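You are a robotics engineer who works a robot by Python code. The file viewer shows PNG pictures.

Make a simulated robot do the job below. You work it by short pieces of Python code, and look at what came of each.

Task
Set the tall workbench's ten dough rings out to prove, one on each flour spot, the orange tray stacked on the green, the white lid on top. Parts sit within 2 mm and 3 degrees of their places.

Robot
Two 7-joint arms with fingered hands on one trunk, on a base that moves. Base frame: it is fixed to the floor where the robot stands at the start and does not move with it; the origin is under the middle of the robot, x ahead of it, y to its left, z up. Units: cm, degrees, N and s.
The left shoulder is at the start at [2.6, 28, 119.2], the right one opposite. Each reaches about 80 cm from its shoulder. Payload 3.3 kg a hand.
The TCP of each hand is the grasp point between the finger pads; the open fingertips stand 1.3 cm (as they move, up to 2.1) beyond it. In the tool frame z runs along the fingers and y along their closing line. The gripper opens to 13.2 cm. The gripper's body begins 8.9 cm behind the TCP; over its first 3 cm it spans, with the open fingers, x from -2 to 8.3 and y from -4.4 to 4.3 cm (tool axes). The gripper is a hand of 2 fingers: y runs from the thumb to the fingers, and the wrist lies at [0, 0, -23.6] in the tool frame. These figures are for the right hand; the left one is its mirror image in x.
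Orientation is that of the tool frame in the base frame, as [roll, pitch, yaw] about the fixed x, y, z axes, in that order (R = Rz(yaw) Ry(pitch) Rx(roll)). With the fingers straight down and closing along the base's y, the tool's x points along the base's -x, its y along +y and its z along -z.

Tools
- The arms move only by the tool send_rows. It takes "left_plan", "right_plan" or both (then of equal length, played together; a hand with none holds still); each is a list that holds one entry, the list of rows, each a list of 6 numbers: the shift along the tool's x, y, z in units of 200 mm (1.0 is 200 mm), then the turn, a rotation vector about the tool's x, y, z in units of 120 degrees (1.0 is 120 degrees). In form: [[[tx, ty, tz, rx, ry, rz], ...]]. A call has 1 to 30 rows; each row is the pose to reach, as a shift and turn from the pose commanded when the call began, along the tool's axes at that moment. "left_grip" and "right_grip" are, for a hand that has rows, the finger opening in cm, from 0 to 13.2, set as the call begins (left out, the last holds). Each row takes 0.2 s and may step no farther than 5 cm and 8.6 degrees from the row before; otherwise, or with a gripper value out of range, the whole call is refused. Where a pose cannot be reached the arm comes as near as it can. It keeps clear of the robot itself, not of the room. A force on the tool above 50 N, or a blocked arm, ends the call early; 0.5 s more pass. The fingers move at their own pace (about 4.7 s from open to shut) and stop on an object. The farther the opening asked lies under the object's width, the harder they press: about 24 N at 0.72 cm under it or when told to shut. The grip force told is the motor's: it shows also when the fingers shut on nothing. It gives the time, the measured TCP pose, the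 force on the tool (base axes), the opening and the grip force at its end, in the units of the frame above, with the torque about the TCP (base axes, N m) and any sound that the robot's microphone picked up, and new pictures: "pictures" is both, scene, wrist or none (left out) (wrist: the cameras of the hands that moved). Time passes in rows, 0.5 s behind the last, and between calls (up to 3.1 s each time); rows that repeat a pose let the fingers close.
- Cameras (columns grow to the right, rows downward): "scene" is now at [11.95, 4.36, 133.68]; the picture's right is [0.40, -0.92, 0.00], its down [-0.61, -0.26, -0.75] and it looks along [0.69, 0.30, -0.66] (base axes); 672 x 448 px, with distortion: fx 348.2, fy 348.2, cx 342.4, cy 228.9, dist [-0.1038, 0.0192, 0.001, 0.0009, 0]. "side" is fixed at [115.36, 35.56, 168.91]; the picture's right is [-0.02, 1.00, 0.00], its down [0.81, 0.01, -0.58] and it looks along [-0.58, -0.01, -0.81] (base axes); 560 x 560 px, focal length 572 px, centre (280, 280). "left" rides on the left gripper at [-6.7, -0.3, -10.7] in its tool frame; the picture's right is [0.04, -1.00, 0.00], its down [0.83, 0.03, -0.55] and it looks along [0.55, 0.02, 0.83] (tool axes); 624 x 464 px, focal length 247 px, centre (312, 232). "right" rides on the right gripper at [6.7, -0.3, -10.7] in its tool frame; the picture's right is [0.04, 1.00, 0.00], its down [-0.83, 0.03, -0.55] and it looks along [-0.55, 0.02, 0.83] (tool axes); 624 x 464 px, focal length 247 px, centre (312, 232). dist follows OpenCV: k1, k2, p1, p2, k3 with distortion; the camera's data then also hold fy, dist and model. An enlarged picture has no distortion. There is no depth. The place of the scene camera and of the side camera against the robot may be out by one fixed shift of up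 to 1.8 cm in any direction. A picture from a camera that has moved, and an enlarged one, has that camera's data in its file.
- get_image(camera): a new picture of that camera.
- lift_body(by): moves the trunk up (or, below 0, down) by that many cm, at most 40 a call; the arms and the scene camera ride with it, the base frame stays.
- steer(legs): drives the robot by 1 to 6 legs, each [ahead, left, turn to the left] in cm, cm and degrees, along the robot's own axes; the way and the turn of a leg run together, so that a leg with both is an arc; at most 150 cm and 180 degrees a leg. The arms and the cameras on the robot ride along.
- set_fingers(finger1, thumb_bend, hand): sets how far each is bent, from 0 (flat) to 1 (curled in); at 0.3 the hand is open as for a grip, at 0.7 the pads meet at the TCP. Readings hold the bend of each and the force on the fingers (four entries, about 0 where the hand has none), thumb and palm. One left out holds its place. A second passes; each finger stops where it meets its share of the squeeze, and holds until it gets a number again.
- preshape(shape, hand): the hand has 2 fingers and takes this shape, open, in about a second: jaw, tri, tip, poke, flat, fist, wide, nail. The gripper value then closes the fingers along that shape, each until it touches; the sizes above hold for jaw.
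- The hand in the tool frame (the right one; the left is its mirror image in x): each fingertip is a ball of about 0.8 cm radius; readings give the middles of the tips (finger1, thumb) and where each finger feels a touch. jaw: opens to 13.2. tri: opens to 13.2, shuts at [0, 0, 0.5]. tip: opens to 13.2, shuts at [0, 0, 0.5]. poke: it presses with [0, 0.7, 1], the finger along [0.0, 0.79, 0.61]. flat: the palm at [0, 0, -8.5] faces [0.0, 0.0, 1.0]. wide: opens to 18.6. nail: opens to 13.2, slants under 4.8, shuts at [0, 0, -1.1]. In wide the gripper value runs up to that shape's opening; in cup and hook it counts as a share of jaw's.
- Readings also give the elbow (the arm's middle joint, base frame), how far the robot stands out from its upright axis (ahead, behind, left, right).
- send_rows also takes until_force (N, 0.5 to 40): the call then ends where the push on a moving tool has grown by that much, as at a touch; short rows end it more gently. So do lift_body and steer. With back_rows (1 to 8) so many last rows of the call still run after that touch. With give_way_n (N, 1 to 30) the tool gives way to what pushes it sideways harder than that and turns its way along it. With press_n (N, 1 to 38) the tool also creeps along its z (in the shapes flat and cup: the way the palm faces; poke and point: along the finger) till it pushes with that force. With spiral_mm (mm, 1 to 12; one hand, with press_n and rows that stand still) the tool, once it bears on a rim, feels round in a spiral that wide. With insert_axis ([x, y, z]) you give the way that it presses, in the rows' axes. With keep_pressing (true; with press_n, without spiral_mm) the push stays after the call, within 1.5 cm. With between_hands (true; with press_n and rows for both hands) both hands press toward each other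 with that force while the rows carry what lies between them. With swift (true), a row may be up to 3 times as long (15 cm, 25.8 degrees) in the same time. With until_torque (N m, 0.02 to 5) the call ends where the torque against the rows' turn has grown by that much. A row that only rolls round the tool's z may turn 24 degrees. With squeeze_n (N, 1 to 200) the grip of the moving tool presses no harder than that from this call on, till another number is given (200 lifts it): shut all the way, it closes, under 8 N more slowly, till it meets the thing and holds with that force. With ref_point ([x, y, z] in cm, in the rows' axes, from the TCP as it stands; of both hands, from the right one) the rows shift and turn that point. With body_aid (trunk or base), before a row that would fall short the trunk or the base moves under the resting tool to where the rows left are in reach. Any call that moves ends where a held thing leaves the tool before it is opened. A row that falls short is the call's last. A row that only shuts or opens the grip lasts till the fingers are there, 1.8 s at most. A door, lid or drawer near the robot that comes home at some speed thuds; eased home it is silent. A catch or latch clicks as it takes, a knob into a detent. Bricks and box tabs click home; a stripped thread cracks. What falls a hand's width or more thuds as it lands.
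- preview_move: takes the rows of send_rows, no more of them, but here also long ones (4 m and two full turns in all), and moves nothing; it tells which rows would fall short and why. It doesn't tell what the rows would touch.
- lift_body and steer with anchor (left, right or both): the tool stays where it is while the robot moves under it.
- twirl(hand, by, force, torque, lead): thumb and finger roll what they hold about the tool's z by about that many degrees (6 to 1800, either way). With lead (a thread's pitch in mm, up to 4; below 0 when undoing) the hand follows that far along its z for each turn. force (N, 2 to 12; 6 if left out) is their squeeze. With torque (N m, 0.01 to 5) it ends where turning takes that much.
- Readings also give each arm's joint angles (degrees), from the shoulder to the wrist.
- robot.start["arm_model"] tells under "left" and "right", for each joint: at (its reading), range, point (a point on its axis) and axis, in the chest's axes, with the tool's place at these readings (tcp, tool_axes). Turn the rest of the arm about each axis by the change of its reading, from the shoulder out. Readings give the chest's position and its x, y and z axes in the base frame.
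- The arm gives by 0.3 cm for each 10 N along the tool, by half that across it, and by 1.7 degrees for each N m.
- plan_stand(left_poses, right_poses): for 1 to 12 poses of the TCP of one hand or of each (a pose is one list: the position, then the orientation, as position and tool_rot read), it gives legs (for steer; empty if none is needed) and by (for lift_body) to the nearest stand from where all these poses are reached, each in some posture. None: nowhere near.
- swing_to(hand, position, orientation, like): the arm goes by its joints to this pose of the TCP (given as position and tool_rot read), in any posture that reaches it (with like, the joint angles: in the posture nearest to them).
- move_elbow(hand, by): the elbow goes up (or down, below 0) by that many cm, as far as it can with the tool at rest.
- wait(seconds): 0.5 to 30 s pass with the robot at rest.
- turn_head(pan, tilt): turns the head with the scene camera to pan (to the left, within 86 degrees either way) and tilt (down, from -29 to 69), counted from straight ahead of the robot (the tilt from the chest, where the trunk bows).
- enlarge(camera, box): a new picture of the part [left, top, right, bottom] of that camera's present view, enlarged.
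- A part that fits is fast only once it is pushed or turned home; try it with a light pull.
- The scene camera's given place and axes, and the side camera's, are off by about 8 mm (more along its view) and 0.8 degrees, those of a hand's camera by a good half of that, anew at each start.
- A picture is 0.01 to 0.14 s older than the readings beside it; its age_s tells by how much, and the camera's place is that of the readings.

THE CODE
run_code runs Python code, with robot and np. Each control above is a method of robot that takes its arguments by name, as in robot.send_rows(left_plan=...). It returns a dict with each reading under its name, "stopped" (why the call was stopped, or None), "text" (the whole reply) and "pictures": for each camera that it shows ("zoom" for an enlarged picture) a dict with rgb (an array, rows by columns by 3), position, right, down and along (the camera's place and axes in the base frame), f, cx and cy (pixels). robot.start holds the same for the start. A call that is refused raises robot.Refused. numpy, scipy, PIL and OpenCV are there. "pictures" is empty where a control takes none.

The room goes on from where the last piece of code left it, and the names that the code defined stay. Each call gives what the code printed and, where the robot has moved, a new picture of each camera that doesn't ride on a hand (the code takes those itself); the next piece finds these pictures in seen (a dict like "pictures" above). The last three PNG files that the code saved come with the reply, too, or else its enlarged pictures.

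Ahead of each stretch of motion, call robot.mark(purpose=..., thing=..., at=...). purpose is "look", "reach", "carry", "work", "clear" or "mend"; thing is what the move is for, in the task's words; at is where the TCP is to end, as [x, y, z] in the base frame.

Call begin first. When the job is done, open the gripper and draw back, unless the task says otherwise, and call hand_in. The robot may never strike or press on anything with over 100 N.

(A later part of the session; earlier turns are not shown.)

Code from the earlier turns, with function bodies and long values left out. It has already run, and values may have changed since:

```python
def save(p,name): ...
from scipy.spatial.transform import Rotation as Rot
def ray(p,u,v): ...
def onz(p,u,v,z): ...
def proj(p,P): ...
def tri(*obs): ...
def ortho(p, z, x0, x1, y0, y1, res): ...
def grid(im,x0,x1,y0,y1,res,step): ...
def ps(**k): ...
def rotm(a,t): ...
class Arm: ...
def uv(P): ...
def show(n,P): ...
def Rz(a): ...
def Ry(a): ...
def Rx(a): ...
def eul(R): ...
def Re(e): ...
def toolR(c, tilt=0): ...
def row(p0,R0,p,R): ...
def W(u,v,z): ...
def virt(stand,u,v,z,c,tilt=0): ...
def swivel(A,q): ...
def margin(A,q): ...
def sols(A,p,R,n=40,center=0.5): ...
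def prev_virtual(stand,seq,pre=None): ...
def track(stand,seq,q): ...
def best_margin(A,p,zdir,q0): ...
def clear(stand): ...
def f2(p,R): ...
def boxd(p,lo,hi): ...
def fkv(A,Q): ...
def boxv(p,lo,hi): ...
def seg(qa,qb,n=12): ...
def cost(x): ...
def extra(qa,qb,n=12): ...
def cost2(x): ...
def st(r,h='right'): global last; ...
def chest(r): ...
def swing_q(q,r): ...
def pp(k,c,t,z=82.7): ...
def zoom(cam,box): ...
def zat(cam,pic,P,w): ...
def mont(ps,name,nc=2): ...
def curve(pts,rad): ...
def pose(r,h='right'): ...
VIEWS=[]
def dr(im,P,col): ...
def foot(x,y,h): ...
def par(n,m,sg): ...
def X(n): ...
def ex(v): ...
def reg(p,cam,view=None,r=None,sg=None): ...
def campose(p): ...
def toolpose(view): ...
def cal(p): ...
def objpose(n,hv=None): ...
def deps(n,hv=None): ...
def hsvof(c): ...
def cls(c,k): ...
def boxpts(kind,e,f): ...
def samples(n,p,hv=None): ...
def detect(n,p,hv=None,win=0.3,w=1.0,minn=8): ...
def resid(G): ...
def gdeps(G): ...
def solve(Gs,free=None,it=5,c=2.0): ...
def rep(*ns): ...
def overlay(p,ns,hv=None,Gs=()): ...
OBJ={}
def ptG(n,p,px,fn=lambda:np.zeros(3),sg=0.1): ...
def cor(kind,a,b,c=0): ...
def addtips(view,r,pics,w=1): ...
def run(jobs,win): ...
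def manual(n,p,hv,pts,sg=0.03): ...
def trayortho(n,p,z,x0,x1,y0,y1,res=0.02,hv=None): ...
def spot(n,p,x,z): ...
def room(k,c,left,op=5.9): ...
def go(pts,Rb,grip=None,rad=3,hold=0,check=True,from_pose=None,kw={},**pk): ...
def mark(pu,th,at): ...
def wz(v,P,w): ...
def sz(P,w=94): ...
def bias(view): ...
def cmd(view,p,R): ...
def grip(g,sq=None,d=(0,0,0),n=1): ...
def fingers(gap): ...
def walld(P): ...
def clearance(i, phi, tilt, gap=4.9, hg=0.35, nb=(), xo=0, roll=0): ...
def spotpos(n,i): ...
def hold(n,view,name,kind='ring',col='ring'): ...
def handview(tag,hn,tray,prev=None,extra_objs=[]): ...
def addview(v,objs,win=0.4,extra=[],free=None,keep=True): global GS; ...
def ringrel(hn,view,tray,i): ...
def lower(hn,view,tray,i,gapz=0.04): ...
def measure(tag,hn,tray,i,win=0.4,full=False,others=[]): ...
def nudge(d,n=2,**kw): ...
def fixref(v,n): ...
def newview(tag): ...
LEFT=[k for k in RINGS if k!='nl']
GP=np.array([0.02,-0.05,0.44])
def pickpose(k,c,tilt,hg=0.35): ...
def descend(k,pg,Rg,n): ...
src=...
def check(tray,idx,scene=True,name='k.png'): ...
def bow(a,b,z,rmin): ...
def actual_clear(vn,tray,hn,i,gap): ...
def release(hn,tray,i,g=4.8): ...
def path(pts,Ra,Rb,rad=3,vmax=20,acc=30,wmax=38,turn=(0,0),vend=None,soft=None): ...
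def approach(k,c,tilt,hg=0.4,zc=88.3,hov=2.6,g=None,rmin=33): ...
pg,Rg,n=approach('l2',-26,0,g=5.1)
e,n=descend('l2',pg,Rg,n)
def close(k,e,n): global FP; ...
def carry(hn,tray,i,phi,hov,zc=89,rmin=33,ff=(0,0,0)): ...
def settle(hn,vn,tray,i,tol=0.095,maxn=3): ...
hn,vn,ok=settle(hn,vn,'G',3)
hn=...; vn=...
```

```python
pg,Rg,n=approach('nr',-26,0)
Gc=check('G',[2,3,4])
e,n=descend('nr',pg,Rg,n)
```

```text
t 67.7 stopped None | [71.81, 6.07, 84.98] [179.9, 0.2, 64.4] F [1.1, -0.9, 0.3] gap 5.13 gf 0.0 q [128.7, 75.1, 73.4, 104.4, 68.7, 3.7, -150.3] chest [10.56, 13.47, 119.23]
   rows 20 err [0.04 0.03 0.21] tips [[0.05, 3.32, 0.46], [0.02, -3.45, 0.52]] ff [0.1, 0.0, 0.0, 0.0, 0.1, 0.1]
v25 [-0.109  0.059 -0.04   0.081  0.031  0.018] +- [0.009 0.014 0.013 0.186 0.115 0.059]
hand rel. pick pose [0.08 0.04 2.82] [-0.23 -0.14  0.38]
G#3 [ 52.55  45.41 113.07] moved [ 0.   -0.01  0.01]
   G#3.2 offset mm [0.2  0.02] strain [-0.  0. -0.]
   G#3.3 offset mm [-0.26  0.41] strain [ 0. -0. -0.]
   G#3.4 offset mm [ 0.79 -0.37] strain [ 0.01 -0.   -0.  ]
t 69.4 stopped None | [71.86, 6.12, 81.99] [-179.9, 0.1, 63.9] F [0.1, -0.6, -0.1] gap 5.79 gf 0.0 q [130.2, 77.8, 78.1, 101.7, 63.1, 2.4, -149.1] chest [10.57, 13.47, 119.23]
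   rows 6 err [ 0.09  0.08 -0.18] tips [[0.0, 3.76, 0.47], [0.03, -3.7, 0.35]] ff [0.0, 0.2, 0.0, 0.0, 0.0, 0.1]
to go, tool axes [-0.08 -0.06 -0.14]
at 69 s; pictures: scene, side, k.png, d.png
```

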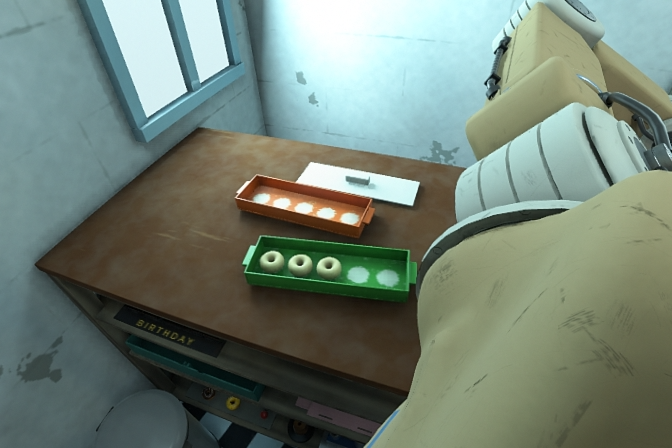

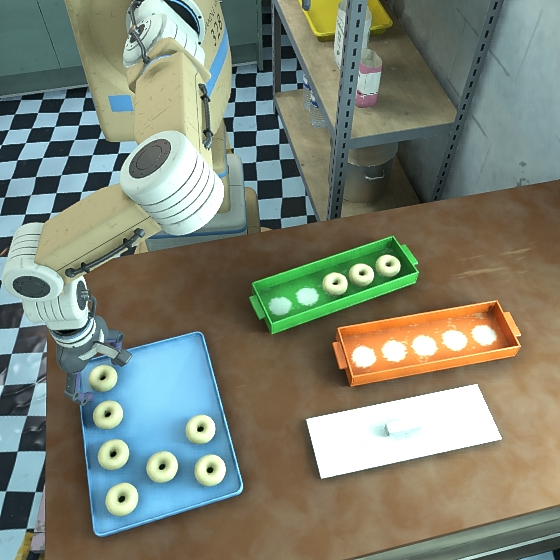

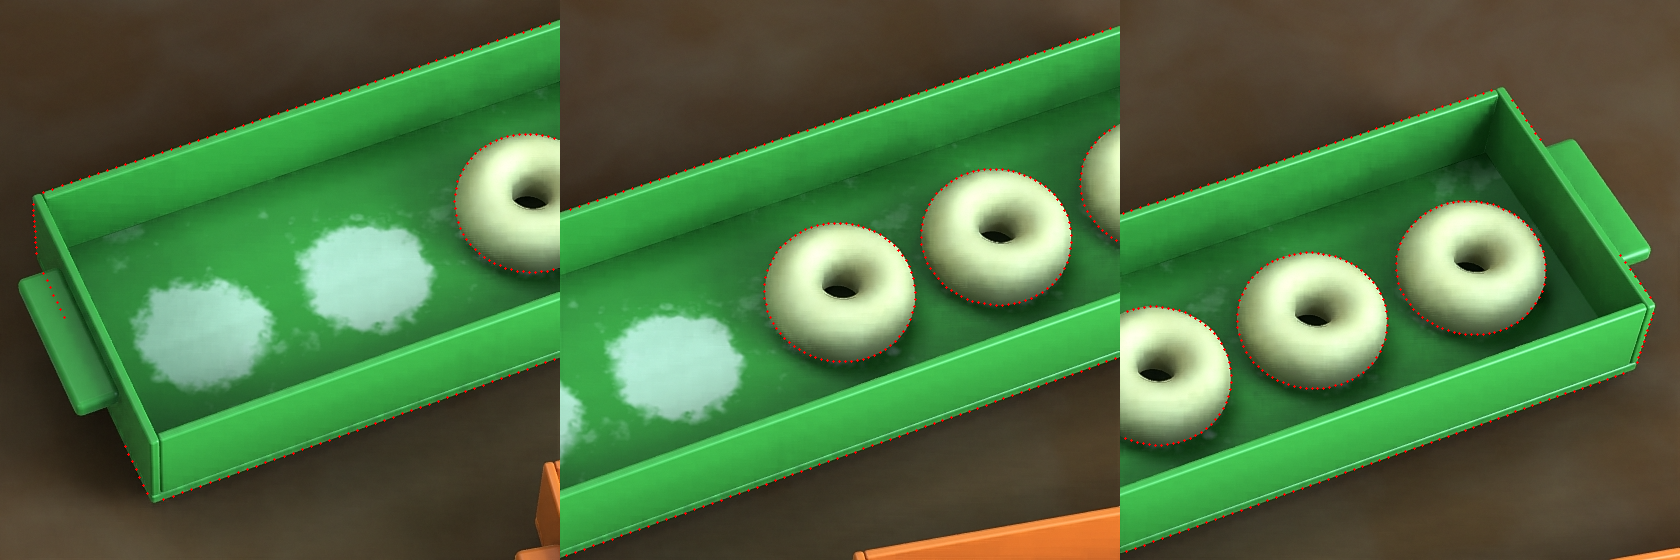

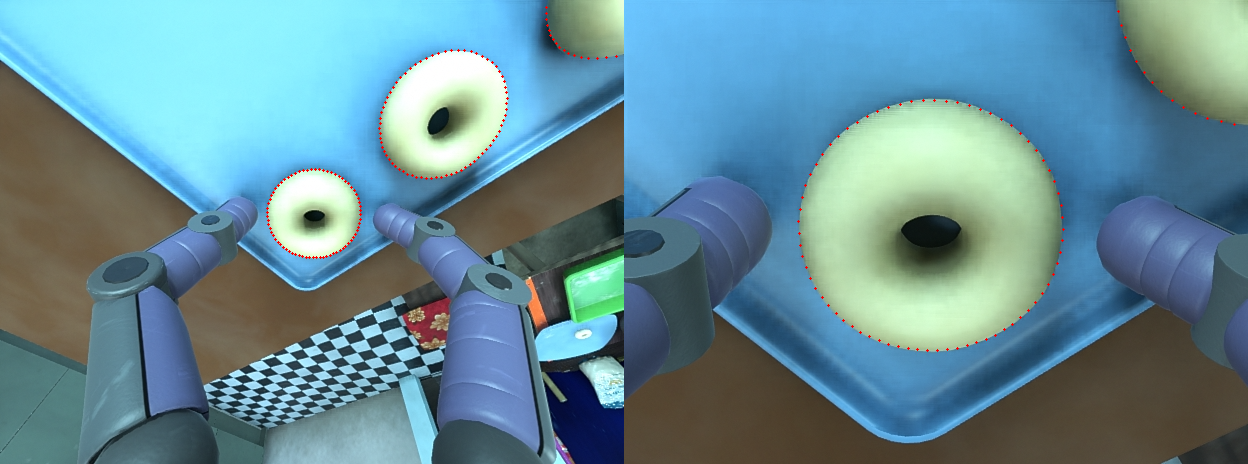

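```python
e[2]=0
hn=close('nr',e,n)
hn,vn=carry(hn,'G',1,-47,0.7,rmin=29,ff=(0.08,0,0))
hn,vn,ok=settle(hn,vn,'G',1)
if ok:hn,vn=release(hn,'G',1,5.1)
```

```text
t 70.9 stopped None | [71.78, 6.19, 82.04] [-179.9, 0.1, 63.9] F [-0.4, 0.2, -0.3] gap 4.35 gf 3.0 q [130.2, 77.8, 78.1, 102.0, 63.1, 2.3, -149.3] chest [10.57, 13.47, 119.23]
   tips [[0.02, 2.82, 0.51], [0.04, -2.84, 0.37]] ff [1.5, 0.0, 0.0, 0.1, 1.5, 0.0] bend [0.58, 0.56]
   touch [[0.06, 2.15, 0.52], [-0.16, -2.22, 0.43]]
t 75.0 stopped None | [54.72, 40.27, 83.19] [-179.9, 0.0, 65.8] F [0.2, 0.4, -0.5] gap 3.75 gf 2.2 q [108.2, 4.4, 121.5, 126.2, 54.0, -4.5, -94.6] chest [10.55, 13.66, 118.99]
   rows 18 err [-0.1  -0.05 -0.09] tips [[0.0, 2.56, 0.5], [-0.03, -2.83, 0.47]] ff [2.1, 0.0, 0.1, 0.0, 2.2, 0.0]
v27 [ 0.134 -0.046  0.002 -0.125 -0.067 -0.013] +- [0.008 0.015 0.017 0.112 0.181 0.071]
h_nr@v27 [-0.027 -0.055  0.71   0.083  0.095  0.   ] +- [0.017 0.006 0.027 1.039 1.346 0.001]
e_h_nr@v27 [-0.079 -0.028  0.049  0.006] +- [0.004 0.005 0.003 0.02 ]
ring rel. spot [-0.12  0.07  0.57]
rel [-0.12  0.07  0.57] move [ 0.02  0.13 -0.49]
t 76.1 stopped None | [54.64, 40.49, 82.73] [-179.9, 0.0, 65.8] F [-0.4, 0.0, 0.5] gap 3.91 gf 3.7 q [107.5, 4.4, 122.1, 125.3, 53.9, -4.9, -93.7] chest [10.56, 13.66, 118.98]
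   rows 3 err [-0.1   0.09  0.03] tips [[0.0, 2.65, 0.48], [-0.03, -2.73, 0.4]] ff [2.3, 0.1, 0.1, 0.0, 2.2, 0.0]
v28 [-0.062  0.044 -0.108 -0.063 -0.036  0.003] +- [0.008 0.015 0.017 0.111 0.18  0.074]
h_nr@v28 [-0.029 -0.017  0.698  0.364  0.72   0.   ] +- [0.018 0.006 0.028 1.107 1.354 0.001]
e_h_nr@v28 [-0.07  -0.025  0.044  0.015] +- [0.004 0.005 0.003 0.021]
ring rel. spot [ 0.08 -0.04  0.15]
t 77.2 stopped None | [54.67, 40.58, 82.72] [-179.9, 0.0, 65.8] F [-0.2, 0.8, 0.3] gap 4.99 gf 0.0 q [107.3, 4.5, 122.2, 125.2, 53.9, -5.0, -93.7] chest [10.56, 13.66, 118.98]
   tips [[-0.05, 3.26, 0.49], [0.0, -3.34, 0.57]] ff [0.0, 0.1, 0.1, 0.0, 0.1, 0.0] bend [0.55, 0.55]
v29 [-0.031  0.001 -0.129 -0.13  -0.021  0.061] +- [0.008 0.015 0.017 0.111 0.179 0.076]
h_nr@v29 [-0.022 -0.023  0.75   0.064  1.03   0.   ] +- [0.017 0.006 0.028 1.006 1.2   0.001]
e_h_nr@v29 [-0.015 -0.004  0.008  0.019] +- [0.004 0.005 0.003 0.021]
ring rel. spot [ 0.04 -0.07  0.03]
at 77 s; pictures: scene, side, m.png
```

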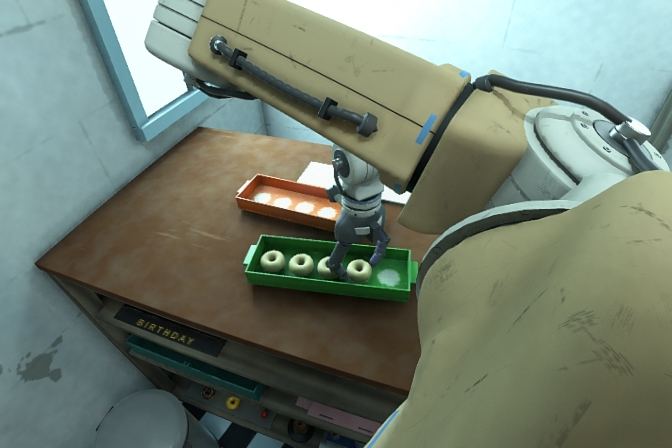

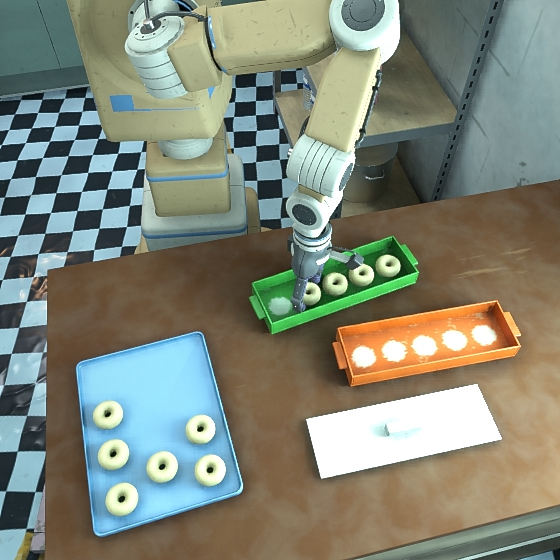

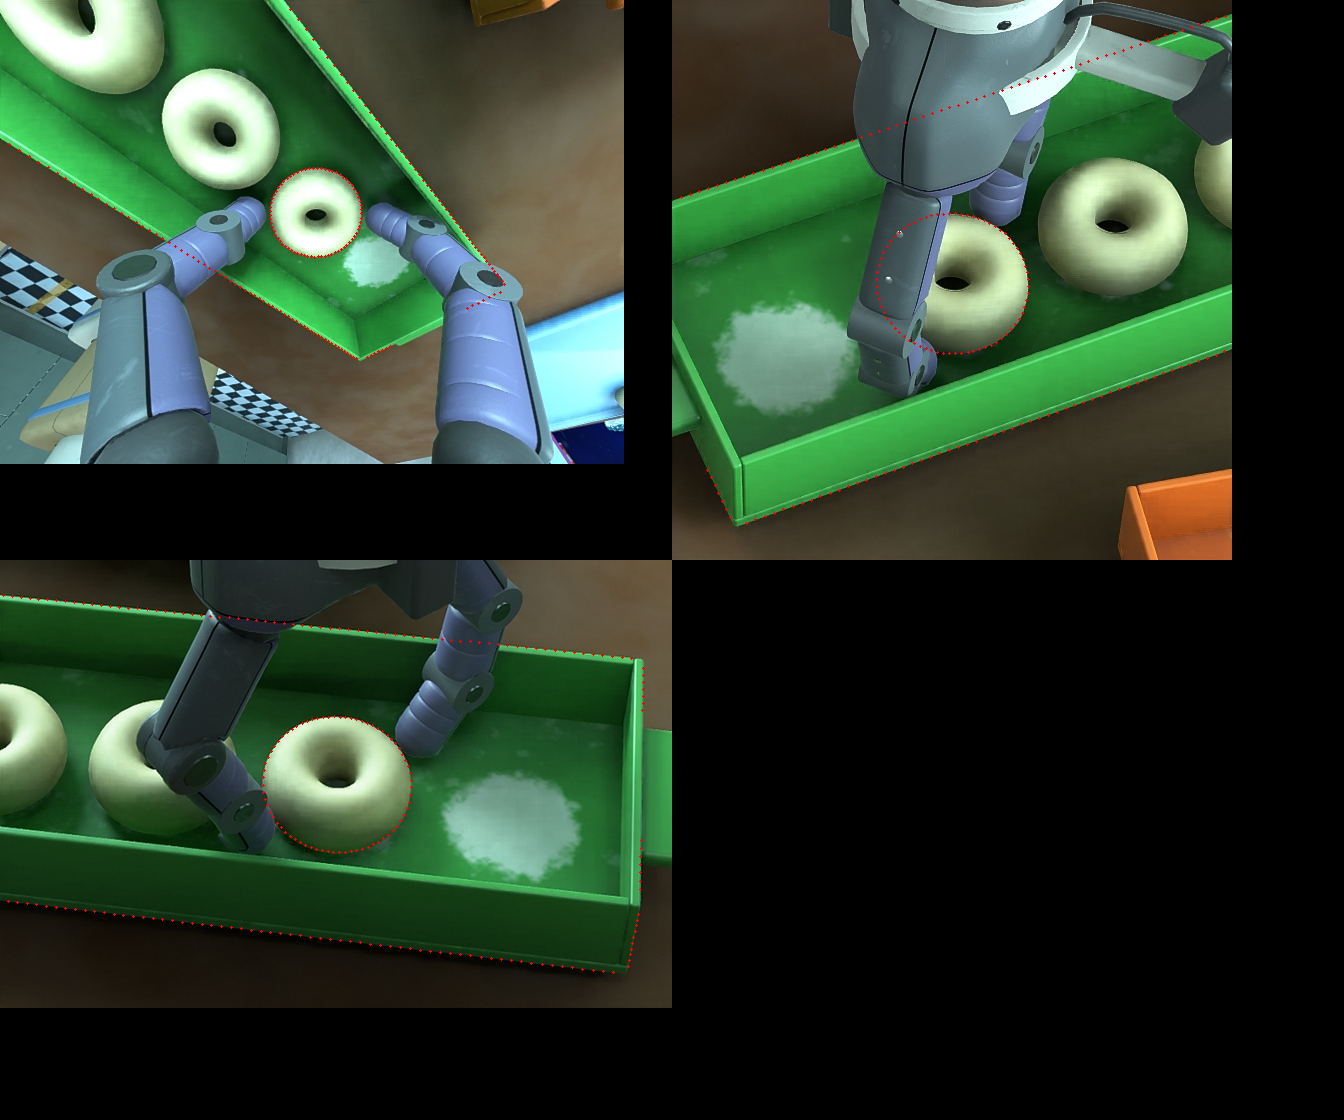

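```python
def placepose(tray,i,phi,tilt,hg=0.4):
    R=toolR(X(tray)[-1]-90+phi,tilt);return spotpos(tray,i)+[0,0,hg]-R@GP,R
def updown(a,z=89):return [(np.r_[a[0][:2],z],a[1]),a,(np.r_[a[0][:2],z],a[1])]
def pv(seq):
    p0,R0=pose(last);rows=[row(p0,R0,np.r_[p0[:2],max(89,p0[2])],R0)]+[row(p0,R0,*a) for a in seq]
    try:return robot.preview_move(right_plan=[rows])['text'].split('\n')[0]
    except Exception as ex_:return str(ex_)
A_=updown(pickpose('r2',-117,12))+updown(placepose('G',0,-219,12))+updown(pickpose('r3',-117,12))+updown(placepose('O',0,-219,12))
print(pv(A_))
for tl,ph in((15,-40),(20,-42)):print('o5',tl,pv(A_[6:]+updown(pickpose('fr',-117,tl))+updown(placepose('O',4,ph,tl))))
for k,i in(('fl',3),('fm',2),('l3',1)):
    for tl in(0,6,12):print(k,i,tl,pv(updown(pickpose(k,-26,tl))+updown(placepose('O',i,-47,tl))),np.round(clearance(i,-47,tl,gap=5.0,hg=0.5,nb=(i-1,i+1)),2))
pc,Rc=chest(last)
for nm,a in dict(r2=pickpose('r2',-117,12),g1=placepose('G',0,-219,12),o1=placepose('O',0,-219,12),fr=pickpose('fr',-117,15),o5=placepose('O',4,-40,15),o5b=placepose('O',4,-42,20),o4=placepose('O',3,-47,12),o3=placepose('O',2,-47,6),o2=placepose('O',1,-47,0),fl=pickpose('fl',-26,12),fm=pickpose('fm',-26,6)).items():
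    q,m=f2(Rc.T@(a[0]-pc),Rc.T@a[1]);print(nm,q.round(),round(m))
print({k:np.round(room(k,-117,LEFT,5.8),2) for k in LEFT})
```

```text
right hand would fall short: row 11, 12, 13 (row 11: joint 5, 7 at its end (1 is at the shoulder); short by 15.2 cm and 96.0 degrees; another posture of the arm reaches the last pose; with body_aid the robot looks for a place from which the rows are in reach)
o5 15 right hand would fall short: row 5, 6, 7, 8 (row 5: joint 5, 7 at its end (1 is at the shoulder); short by 15.2 cm and 96.0 degrees; another posture of the arm reaches the last pose; with body_aid the robot looks for a place from which the rows are in reach)
o5 20 right hand would fall short: row 5, 6, 7, 8 (row 5: joint 5, 7 at its end (1 is at the shoulder); short by 15.2 cm and 96.0 degrees; another posture of the arm reaches the last pose; with body_aid the robot looks for a place from which the rows are in reach)
fl 3 0 right hand would fall short: row 5, 6, 7 (row 5: joint 3 at its end (1 is at the shoulder); short by 2.6 cm and 1.0 degrees; another posture of the arm reaches the last pose; with body_aid the robot looks for a place from which the rows are in reach) [0.59 0.27 0.64]
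fl 3 6 every row is in reach [0.72 0.41 0.57]
fl 3 12 every row is in reach [0.62 0.37 0.5 ]
fm 2 0 every row is in reach [0.59 0.27 0.64]
fm 2 6 every row is in reach [0.72 0.41 0.57]
fm 2 12 every row is in reach [0.62 0.37 0.5 ]
l3 1 0 every row is in reach [0.59 0.27 0.64]
l3 1 6 every row is in reach [0.72 0.41 0.57]
l3 1 12 every row is in reach [0.62 0.37 0.5 ]
r2 [132.  70.  86. 103.  46.  -4. -53.] 38
g1 [101.   7. 116. 119.  59.   7.  78.] 25
o1 [ 99.  33. 128.  54.  65.  38. 123.] 19
fr [127.  78.  96.  65.  41.  16. -31.] 43
o5 [ 87.  27. 135.  20.  51.  32. -32.] 12
o5b [ 89.  14. 116.  42.  53.   8. -28.] 31
o4 [ 94.  17. 120.  49.  57.  14. -32.] 27
o3 [ 97.  19. 121.  59.  58.  17. -43.] 26
o2 [100.  23. 122.  65.  59.  22. -51.] 25
fl [ 137.   75.   96.   66.   51.   18. -118.] 33
fm [ 143.   80.   81.   61.   57.   21. -117.] 27
{'r2': array([0.27, 1.63]), 'l3': array([0.4 , 1.62]), 'r3': array([0.3 , 1.15]), 'fl': array([0.37, 0.91]), 'fm': array([3.26, 0.91]), 'fr': array([0.27, 1.75])}
at 77 s; pictures: scene, side
```

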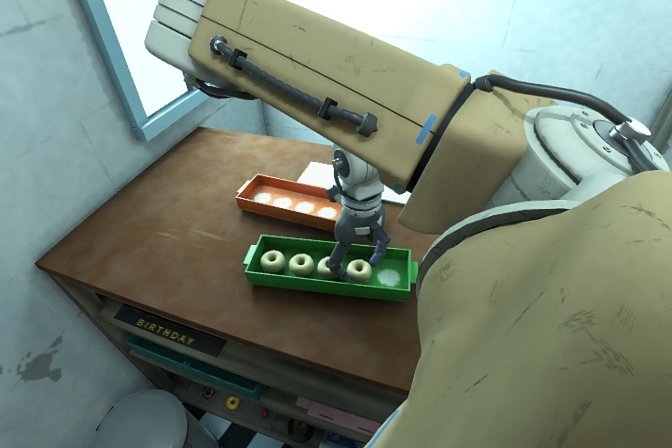

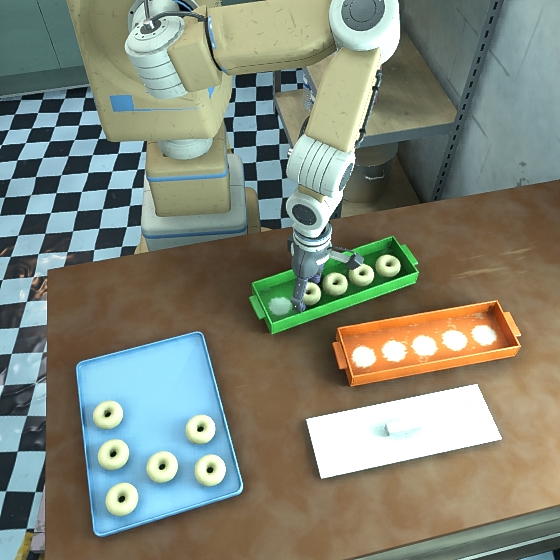

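```python
pg,Rg,n=approach('r2',-118,12,hg=0.45,rmin=31)
Gc=check('G',[1,2,3,4])
e,n=descend('r2',pg,Rg,n)
```

```text
t 81.2 stopped None | [78.01, 8.24, 84.8] [-179.8, -12.2, -27.7] F [-0.2, -0.4, 0.0] gap 5.01 gf 0.0 q [127.3, 67.9, 83.2, 104.1, 53.6, -3.7, -51.2] chest [10.72, 13.49, 119.23]
   rows 18 err [ 0.03  0.13 -0.  ] tips [[-0.05, 3.26, 0.49], [0.04, -3.43, 0.49]] ff [0.1, 0.0, 0.0, 0.0, 0.0, 0.0]
v30 [-0.087  0.015 -0.042 -0.283  0.096 -0.029] +- [0.009 0.006 0.014 0.059 0.096 0.03 ]
hand rel. pick pose [0.08 0.14 2.69] [-0.11 -0.18  0.26]
G#4 [ 52.55  45.41 113.07] moved [ 0.   -0.01  0.01]
   G#4.1 offset mm [ 0.55 -0.42] strain [0.   0.01 0.  ]
   G#4.2 offset mm [0.17 0.02] strain [ 0.  0. -0.]
   G#4.3 offset mm [-0.26  0.42] strain [ 0.01 -0.   -0.  ]
   G#4.4 offset mm [ 0.79 -0.37] strain [ 0.01 -0.   -0.  ]
t 82.9 stopped None | [78.05, 8.08, 82.17] [-179.9, -11.9, -28.0] F [0.2, -0.3, 0.2] gap 5.75 gf 0.2 q [127.7, 70.9, 88.3, 101.7, 48.4, -4.8, -50.6] chest [10.72, 13.49, 119.23]
   rows 6 err [ 0.07 -0.03 -0.03] tips [[-0.03, 3.62, 0.47], [-0.04, -3.72, 0.5]] ff [0.1, 0.0, 0.0, 0.0, 0.1, 0.1]
to go, tool axes [ 0.03  0.06 -0.08]
at 83 s; pictures: scene, side, k.png, d.png
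```

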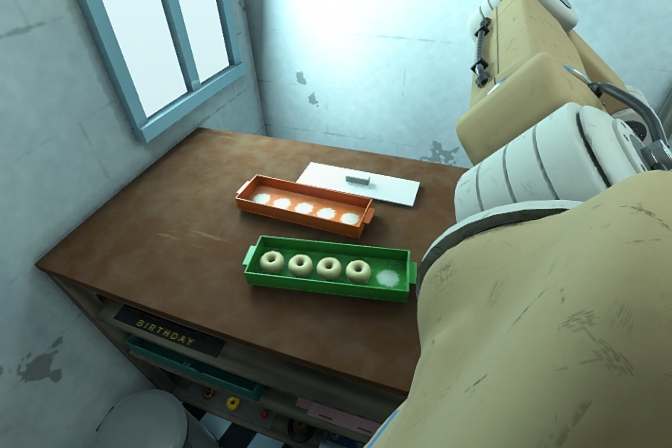

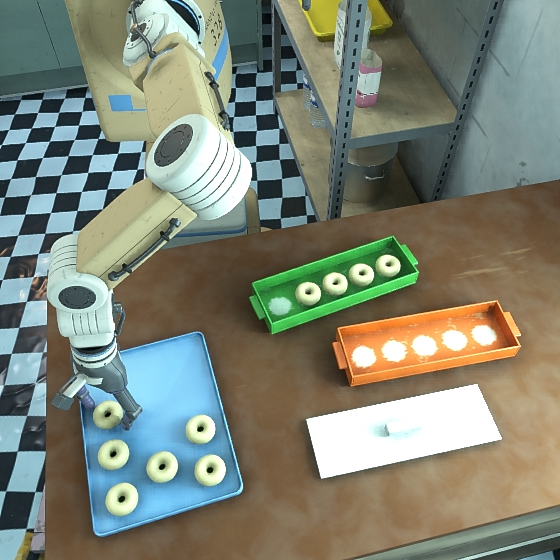

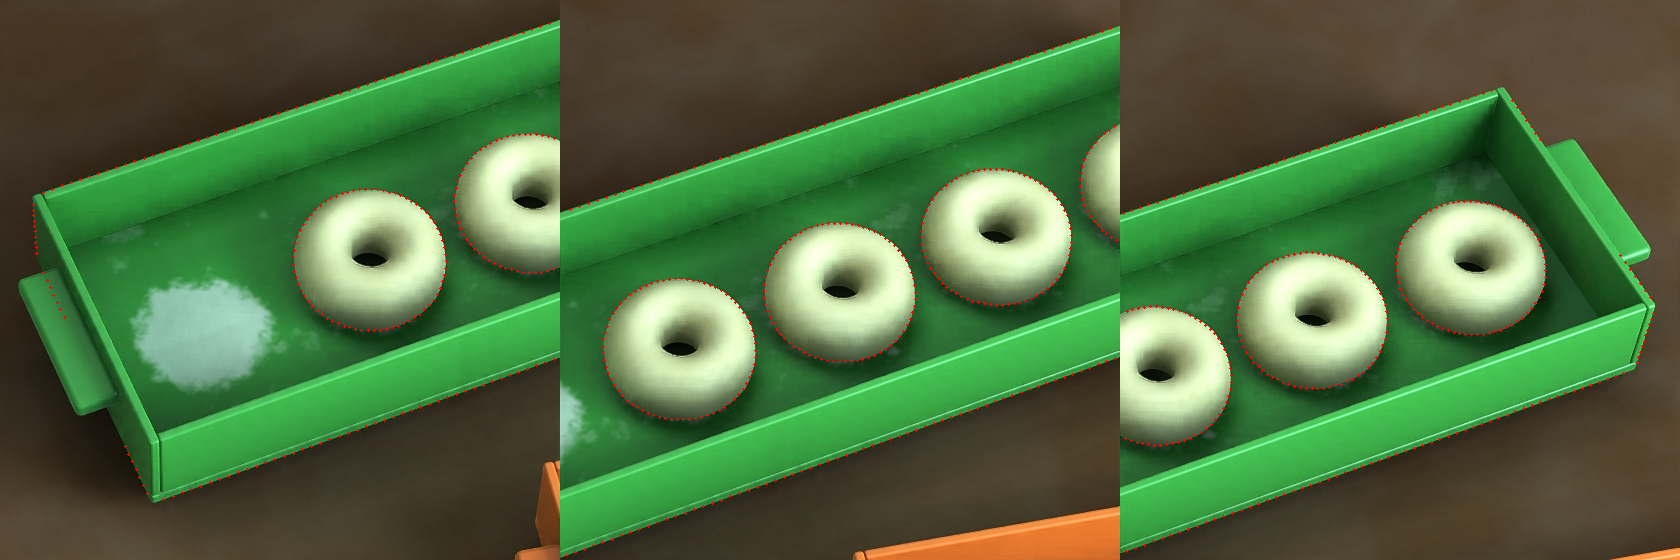

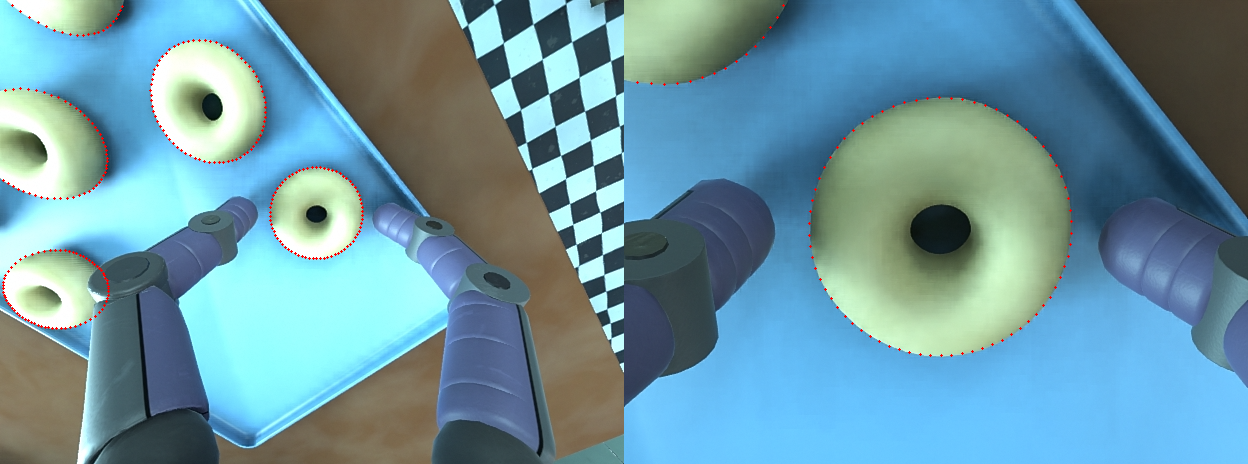

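```python
hn=close('r2',e,n)
hn,vn=carry(hn,'G',0,-219,1.4,rmin=27)
print(actual_clear(vn,'G',hn,0,4.0),actual_clear(vn,'G',hn,0,4.8))
```

```text
t 84.0 stopped None | [77.9, 8.2, 82.21] [-179.9, -11.9, -28.0] F [-0.6, 0.3, -0.5] gap 4.11 gf 3.3 q [127.7, 70.9, 88.1, 101.9, 48.6, -4.8, -50.7] chest [10.73, 13.49, 119.23]
   tips [[-0.01, 2.93, 0.57], [-0.05, -2.75, 0.36]] ff [2.2, 0.0, 0.0, 0.1, 2.2, 0.0] bend [0.57, 0.58]
   touch [[-0.01, 2.28, 0.45], [0.0, -2.1, 0.38]]
t 87.7 stopped None | [56.96, 35.33, 84.2] [-179.9, -11.9, -105.7] F [0.7, 0.2, 0.3] gap 4.04 gf 2.8 q [116.2, 14.0, 126.2, 122.4, 38.7, 11.7, 72.3] chest [10.5, 13.75, 118.99]
   rows 17 err [ 0.12 -0.09  0.05] tips [[0.02, 2.82, 0.56], [-0.06, -2.65, 0.35]] ff [1.5, 0.1, 0.1, 0.0, 1.5, 0.0]
v32 [ 0.078  0.029 -0.026  0.054  0.048  0.002] +- [0.009 0.008 0.016 0.129 0.177 0.054]
h_r2@v32 [-0.081  0.078  0.784  0.24  -0.218  0.   ] +- [0.009 0.006 0.019 1.211 1.148 0.001]
e_h_r2@v32 [-0.011 -0.073 -0.034  0.01 ] +- [0.003 0.003 0.002 0.022]
ring rel. spot [-0.03  0.07  1.51]
[0.46 0.16] [0.29 0.02]
at 88 s; pictures: scene, side, m.png
```

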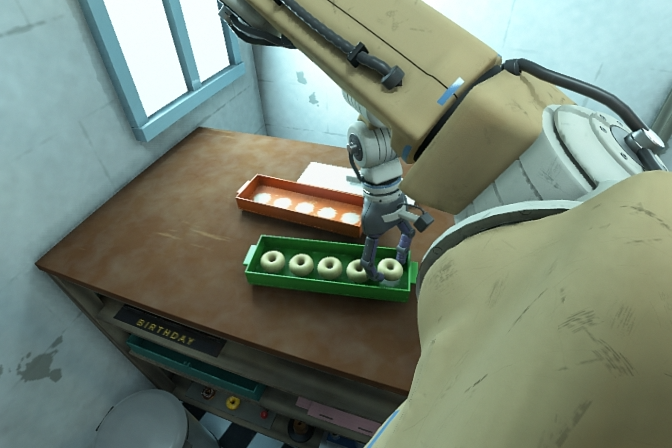

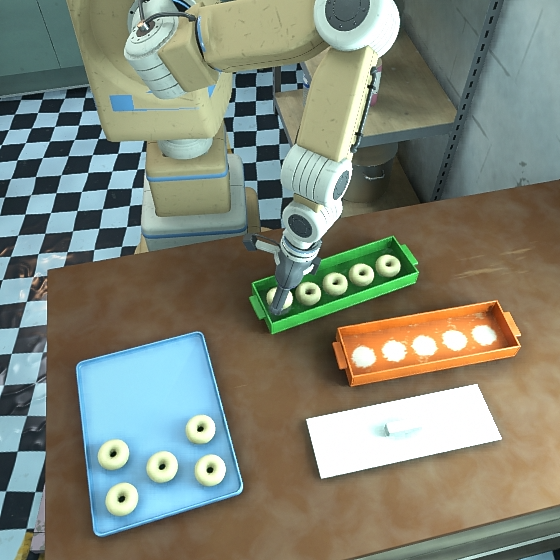

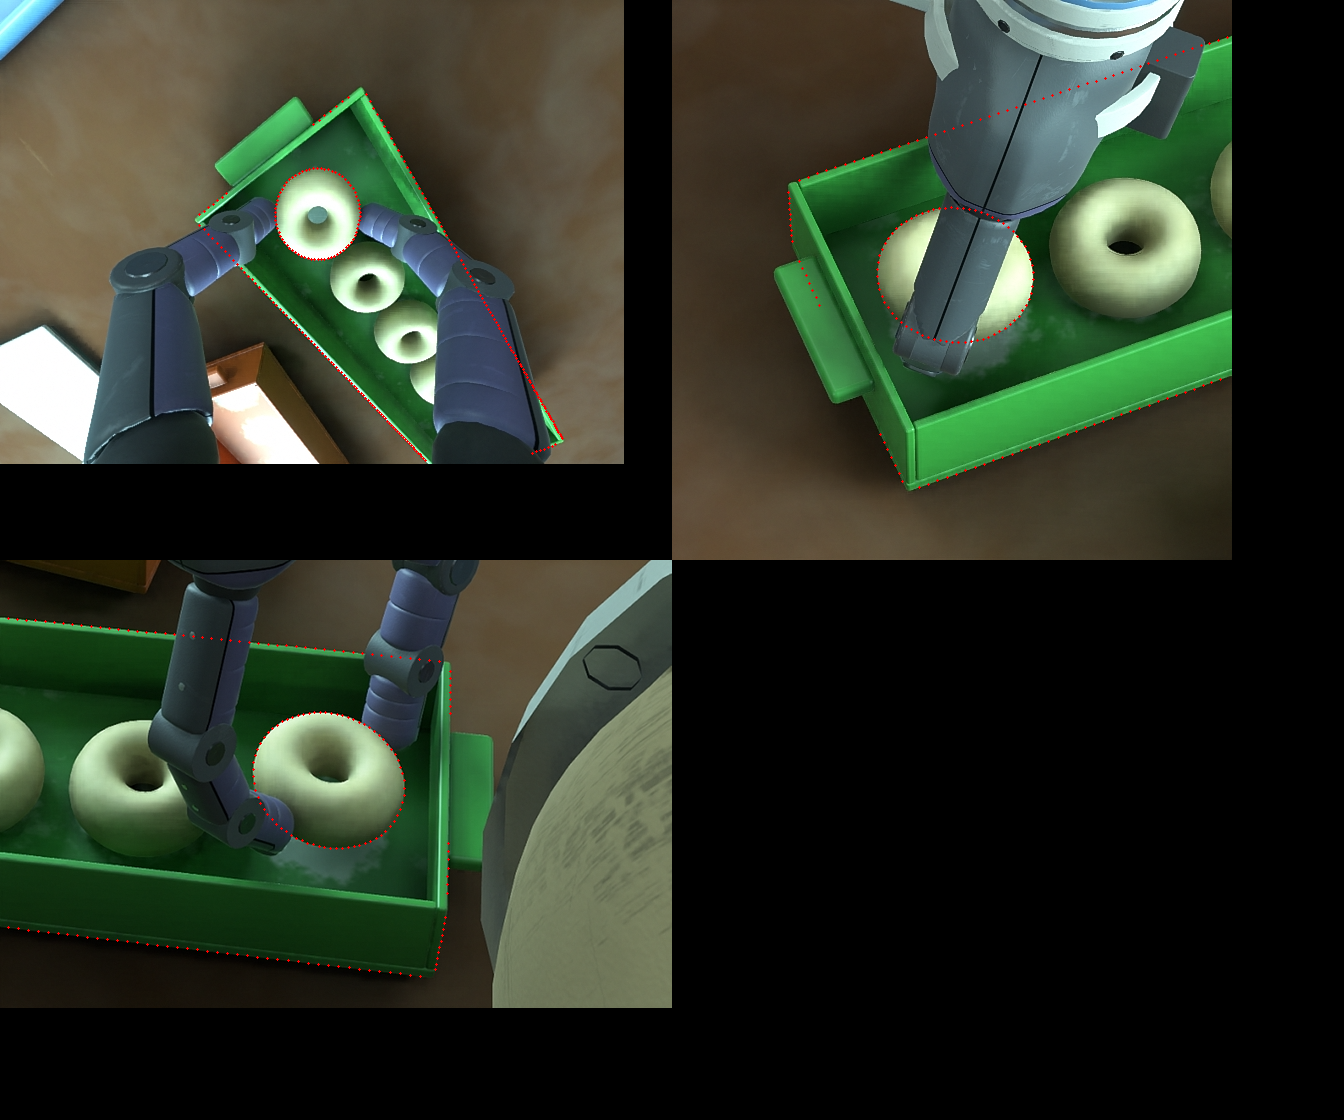

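```python
hn,vn,ok=settle(hn,vn,'G',0)
if ok:hn,vn=release(hn,'G',0,4.8)
print(pv(updown(pickpose('r3',-118,12))+updown(placepose('O',0,-219,12))))
```

```text
rel [-0.03  0.07  1.51] move [ 0.06  0.06 -1.43]
t 89.2 stopped None | [57.03, 35.41, 82.77] [-179.9, -11.8, -105.7] F [-0.9, -0.1, -0.7] gap 4.04 gf 2.9 q [113.6, 15.1, 128.1, 120.7, 38.5, 10.0, 73.1] chest [10.5, 13.75, 118.99]
   rows 5 err [ 0.01  0.02 -0.  ] tips [[0.02, 2.82, 0.56], [-0.06, -2.65, 0.35]] ff [1.5, 0.0, 0.0, 0.0, 1.5, 0.0]
v33 [ 0.024 -0.051 -0.05   0.071  0.029  0.071] +- [0.007 0.008 0.014 0.13  0.186 0.049]
h_r2@v33 [-0.078  0.086  0.775 -0.063 -0.615  0.   ] +- [0.009 0.006 0.02  1.257 1.206 0.001]
e_h_r2@v33 [-0.015 -0.077 -0.037  0.024] +- [0.003 0.003 0.002 0.023]
ring rel. spot [-0.02 -0.06  0.03]
t 90.1 stopped None | [57.01, 35.4, 82.75] [-179.9, -11.8, -105.7] F [0.4, -0.3, 0.3] gap 4.78 gf 0.1 q [113.6, 15.1, 128.1, 120.8, 38.5, 9.9, 73.1] chest [10.5, 13.75, 118.99]
   tips [[0.06, 3.15, 0.52], [-0.02, -3.2, 0.33]] ff [0.1, 0.0, 0.0, 0.1, 0.1, 0.1] bend [0.56, 0.55]
v34 [ 0.013 -0.038 -0.057  0.121  0.053  0.056] +- [0.007 0.008 0.014 0.13  0.186 0.049]
h_r2@v34 [-0.079  0.068  0.773 -0.409 -0.488  0.   ] +- [0.009 0.006 0.02  1.08  1.157 0.001]
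e_h_r2@v34 [ 0.    -0.022 -0.008  0.028] +- [0.003 0.003 0.002 0.024]
ring rel. spot [-0.03 -0.05 -0.  ]
every row is in reach
at 90 s; pictures: scene, side, m.png
```

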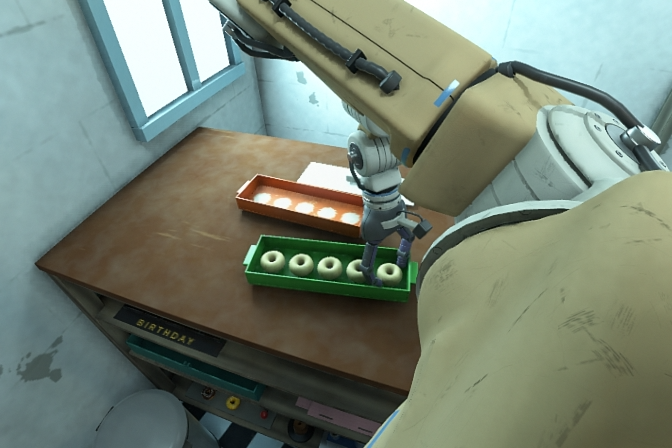

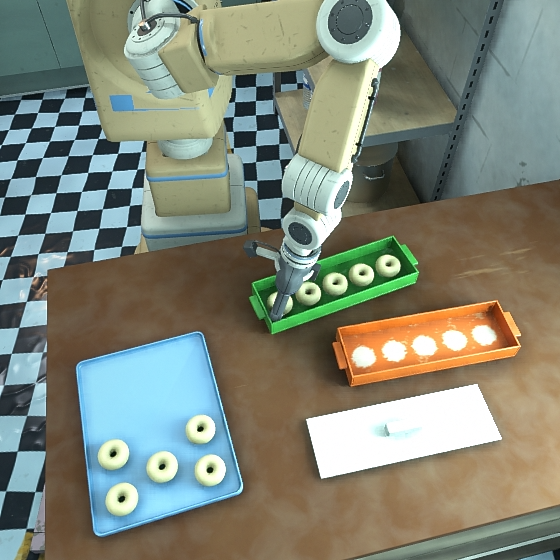

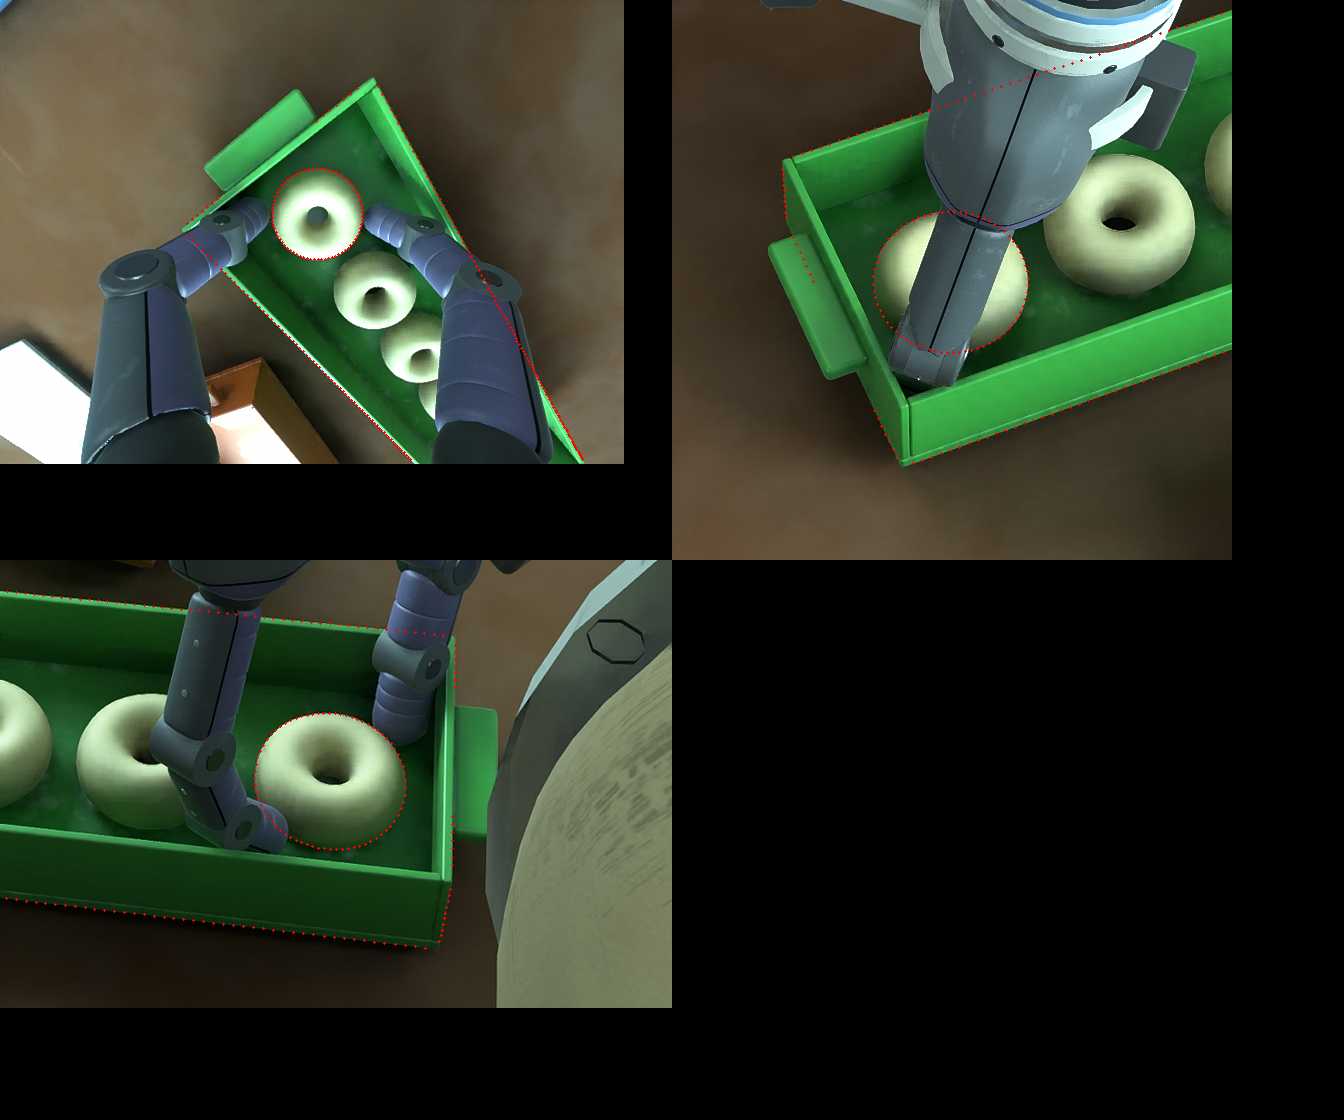

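```python
src=src.replace("    if k=='green':","    if k=='ringo':return (H>43)&(H<125)&(S<0.55)&(S>0.06)&(Vv>0.25)\n    if k=='green':");exec(src)
pg,Rg,n=approach('r3',-118,12,hg=0.45,rmin=28,g=5.1)
Gc=check('G',[0,1,2,3,4])
e,n=descend('r3',pg,Rg,n)
```

```text
t 93.8 stopped None | [83.98, 10.06, 84.87] [179.9, -11.9, -28.5] F [-0.2, 0.2, 0.4] gap 5.16 gf 0.0 q [123.6, 70.7, 86.5, 85.9, 53.9, 4.8, -37.1] chest [10.7, 13.47, 119.26]
   rows 16 err [-0.38 -0.08  0.07] tips [[0.03, 3.36, 0.53], [-0.02, -3.44, 0.33]] ff [0.0, 0.0, 0.0, 0.1, 0.0, 0.0]
v35 [ 0.083 -0.055 -0.026 -0.394  0.138 -0.031] +- [0.009 0.005 0.014 0.06  0.101 0.033]
hand rel. pick pose [-0.36 -0.17  2.67] [-0.32  0.23 -0.47]
G#5 [ 52.55  45.41 113.07] moved [ 0.   -0.01  0.  ]
   G#5.0 offset mm [-0.   -0.25] strain [-0.01  0.   -0.  ]
   G#5.1 offset mm [ 0.55 -0.43] strain [0.   0.01 0.  ]
   G#5.2 offset mm [0.18 0.02] strain [ 0.  0. -0.]
   G#5.3 offset mm [-0.28  0.41] strain [ 0.01 -0.   -0.  ]
   G#5.4 offset mm [ 0.77 -0.39] strain [ 0.01 -0.    0.  ]
t 95.3 stopped None | [84.4, 10.42, 82.33] [-179.7, -12.1, -28.0] F [-0.1, -0.1, 0.0] gap 5.77 gf 0.1 q [123.5, 73.0, 92.5, 83.7, 48.0, 4.6, -37.9] chest [10.72, 13.46, 119.26]
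   rows 6 err [0.04 0.28 0.13] tips [[-0.01, 3.62, 0.5], [0.01, -3.66, 0.48]] ff [0.0, 0.1, 0.0, 0.1, 0.0, 0.0]
to go, tool axes [0.06 0.21 0.05]
at 95 s; pictures: scene, side, k.png, d.png
```

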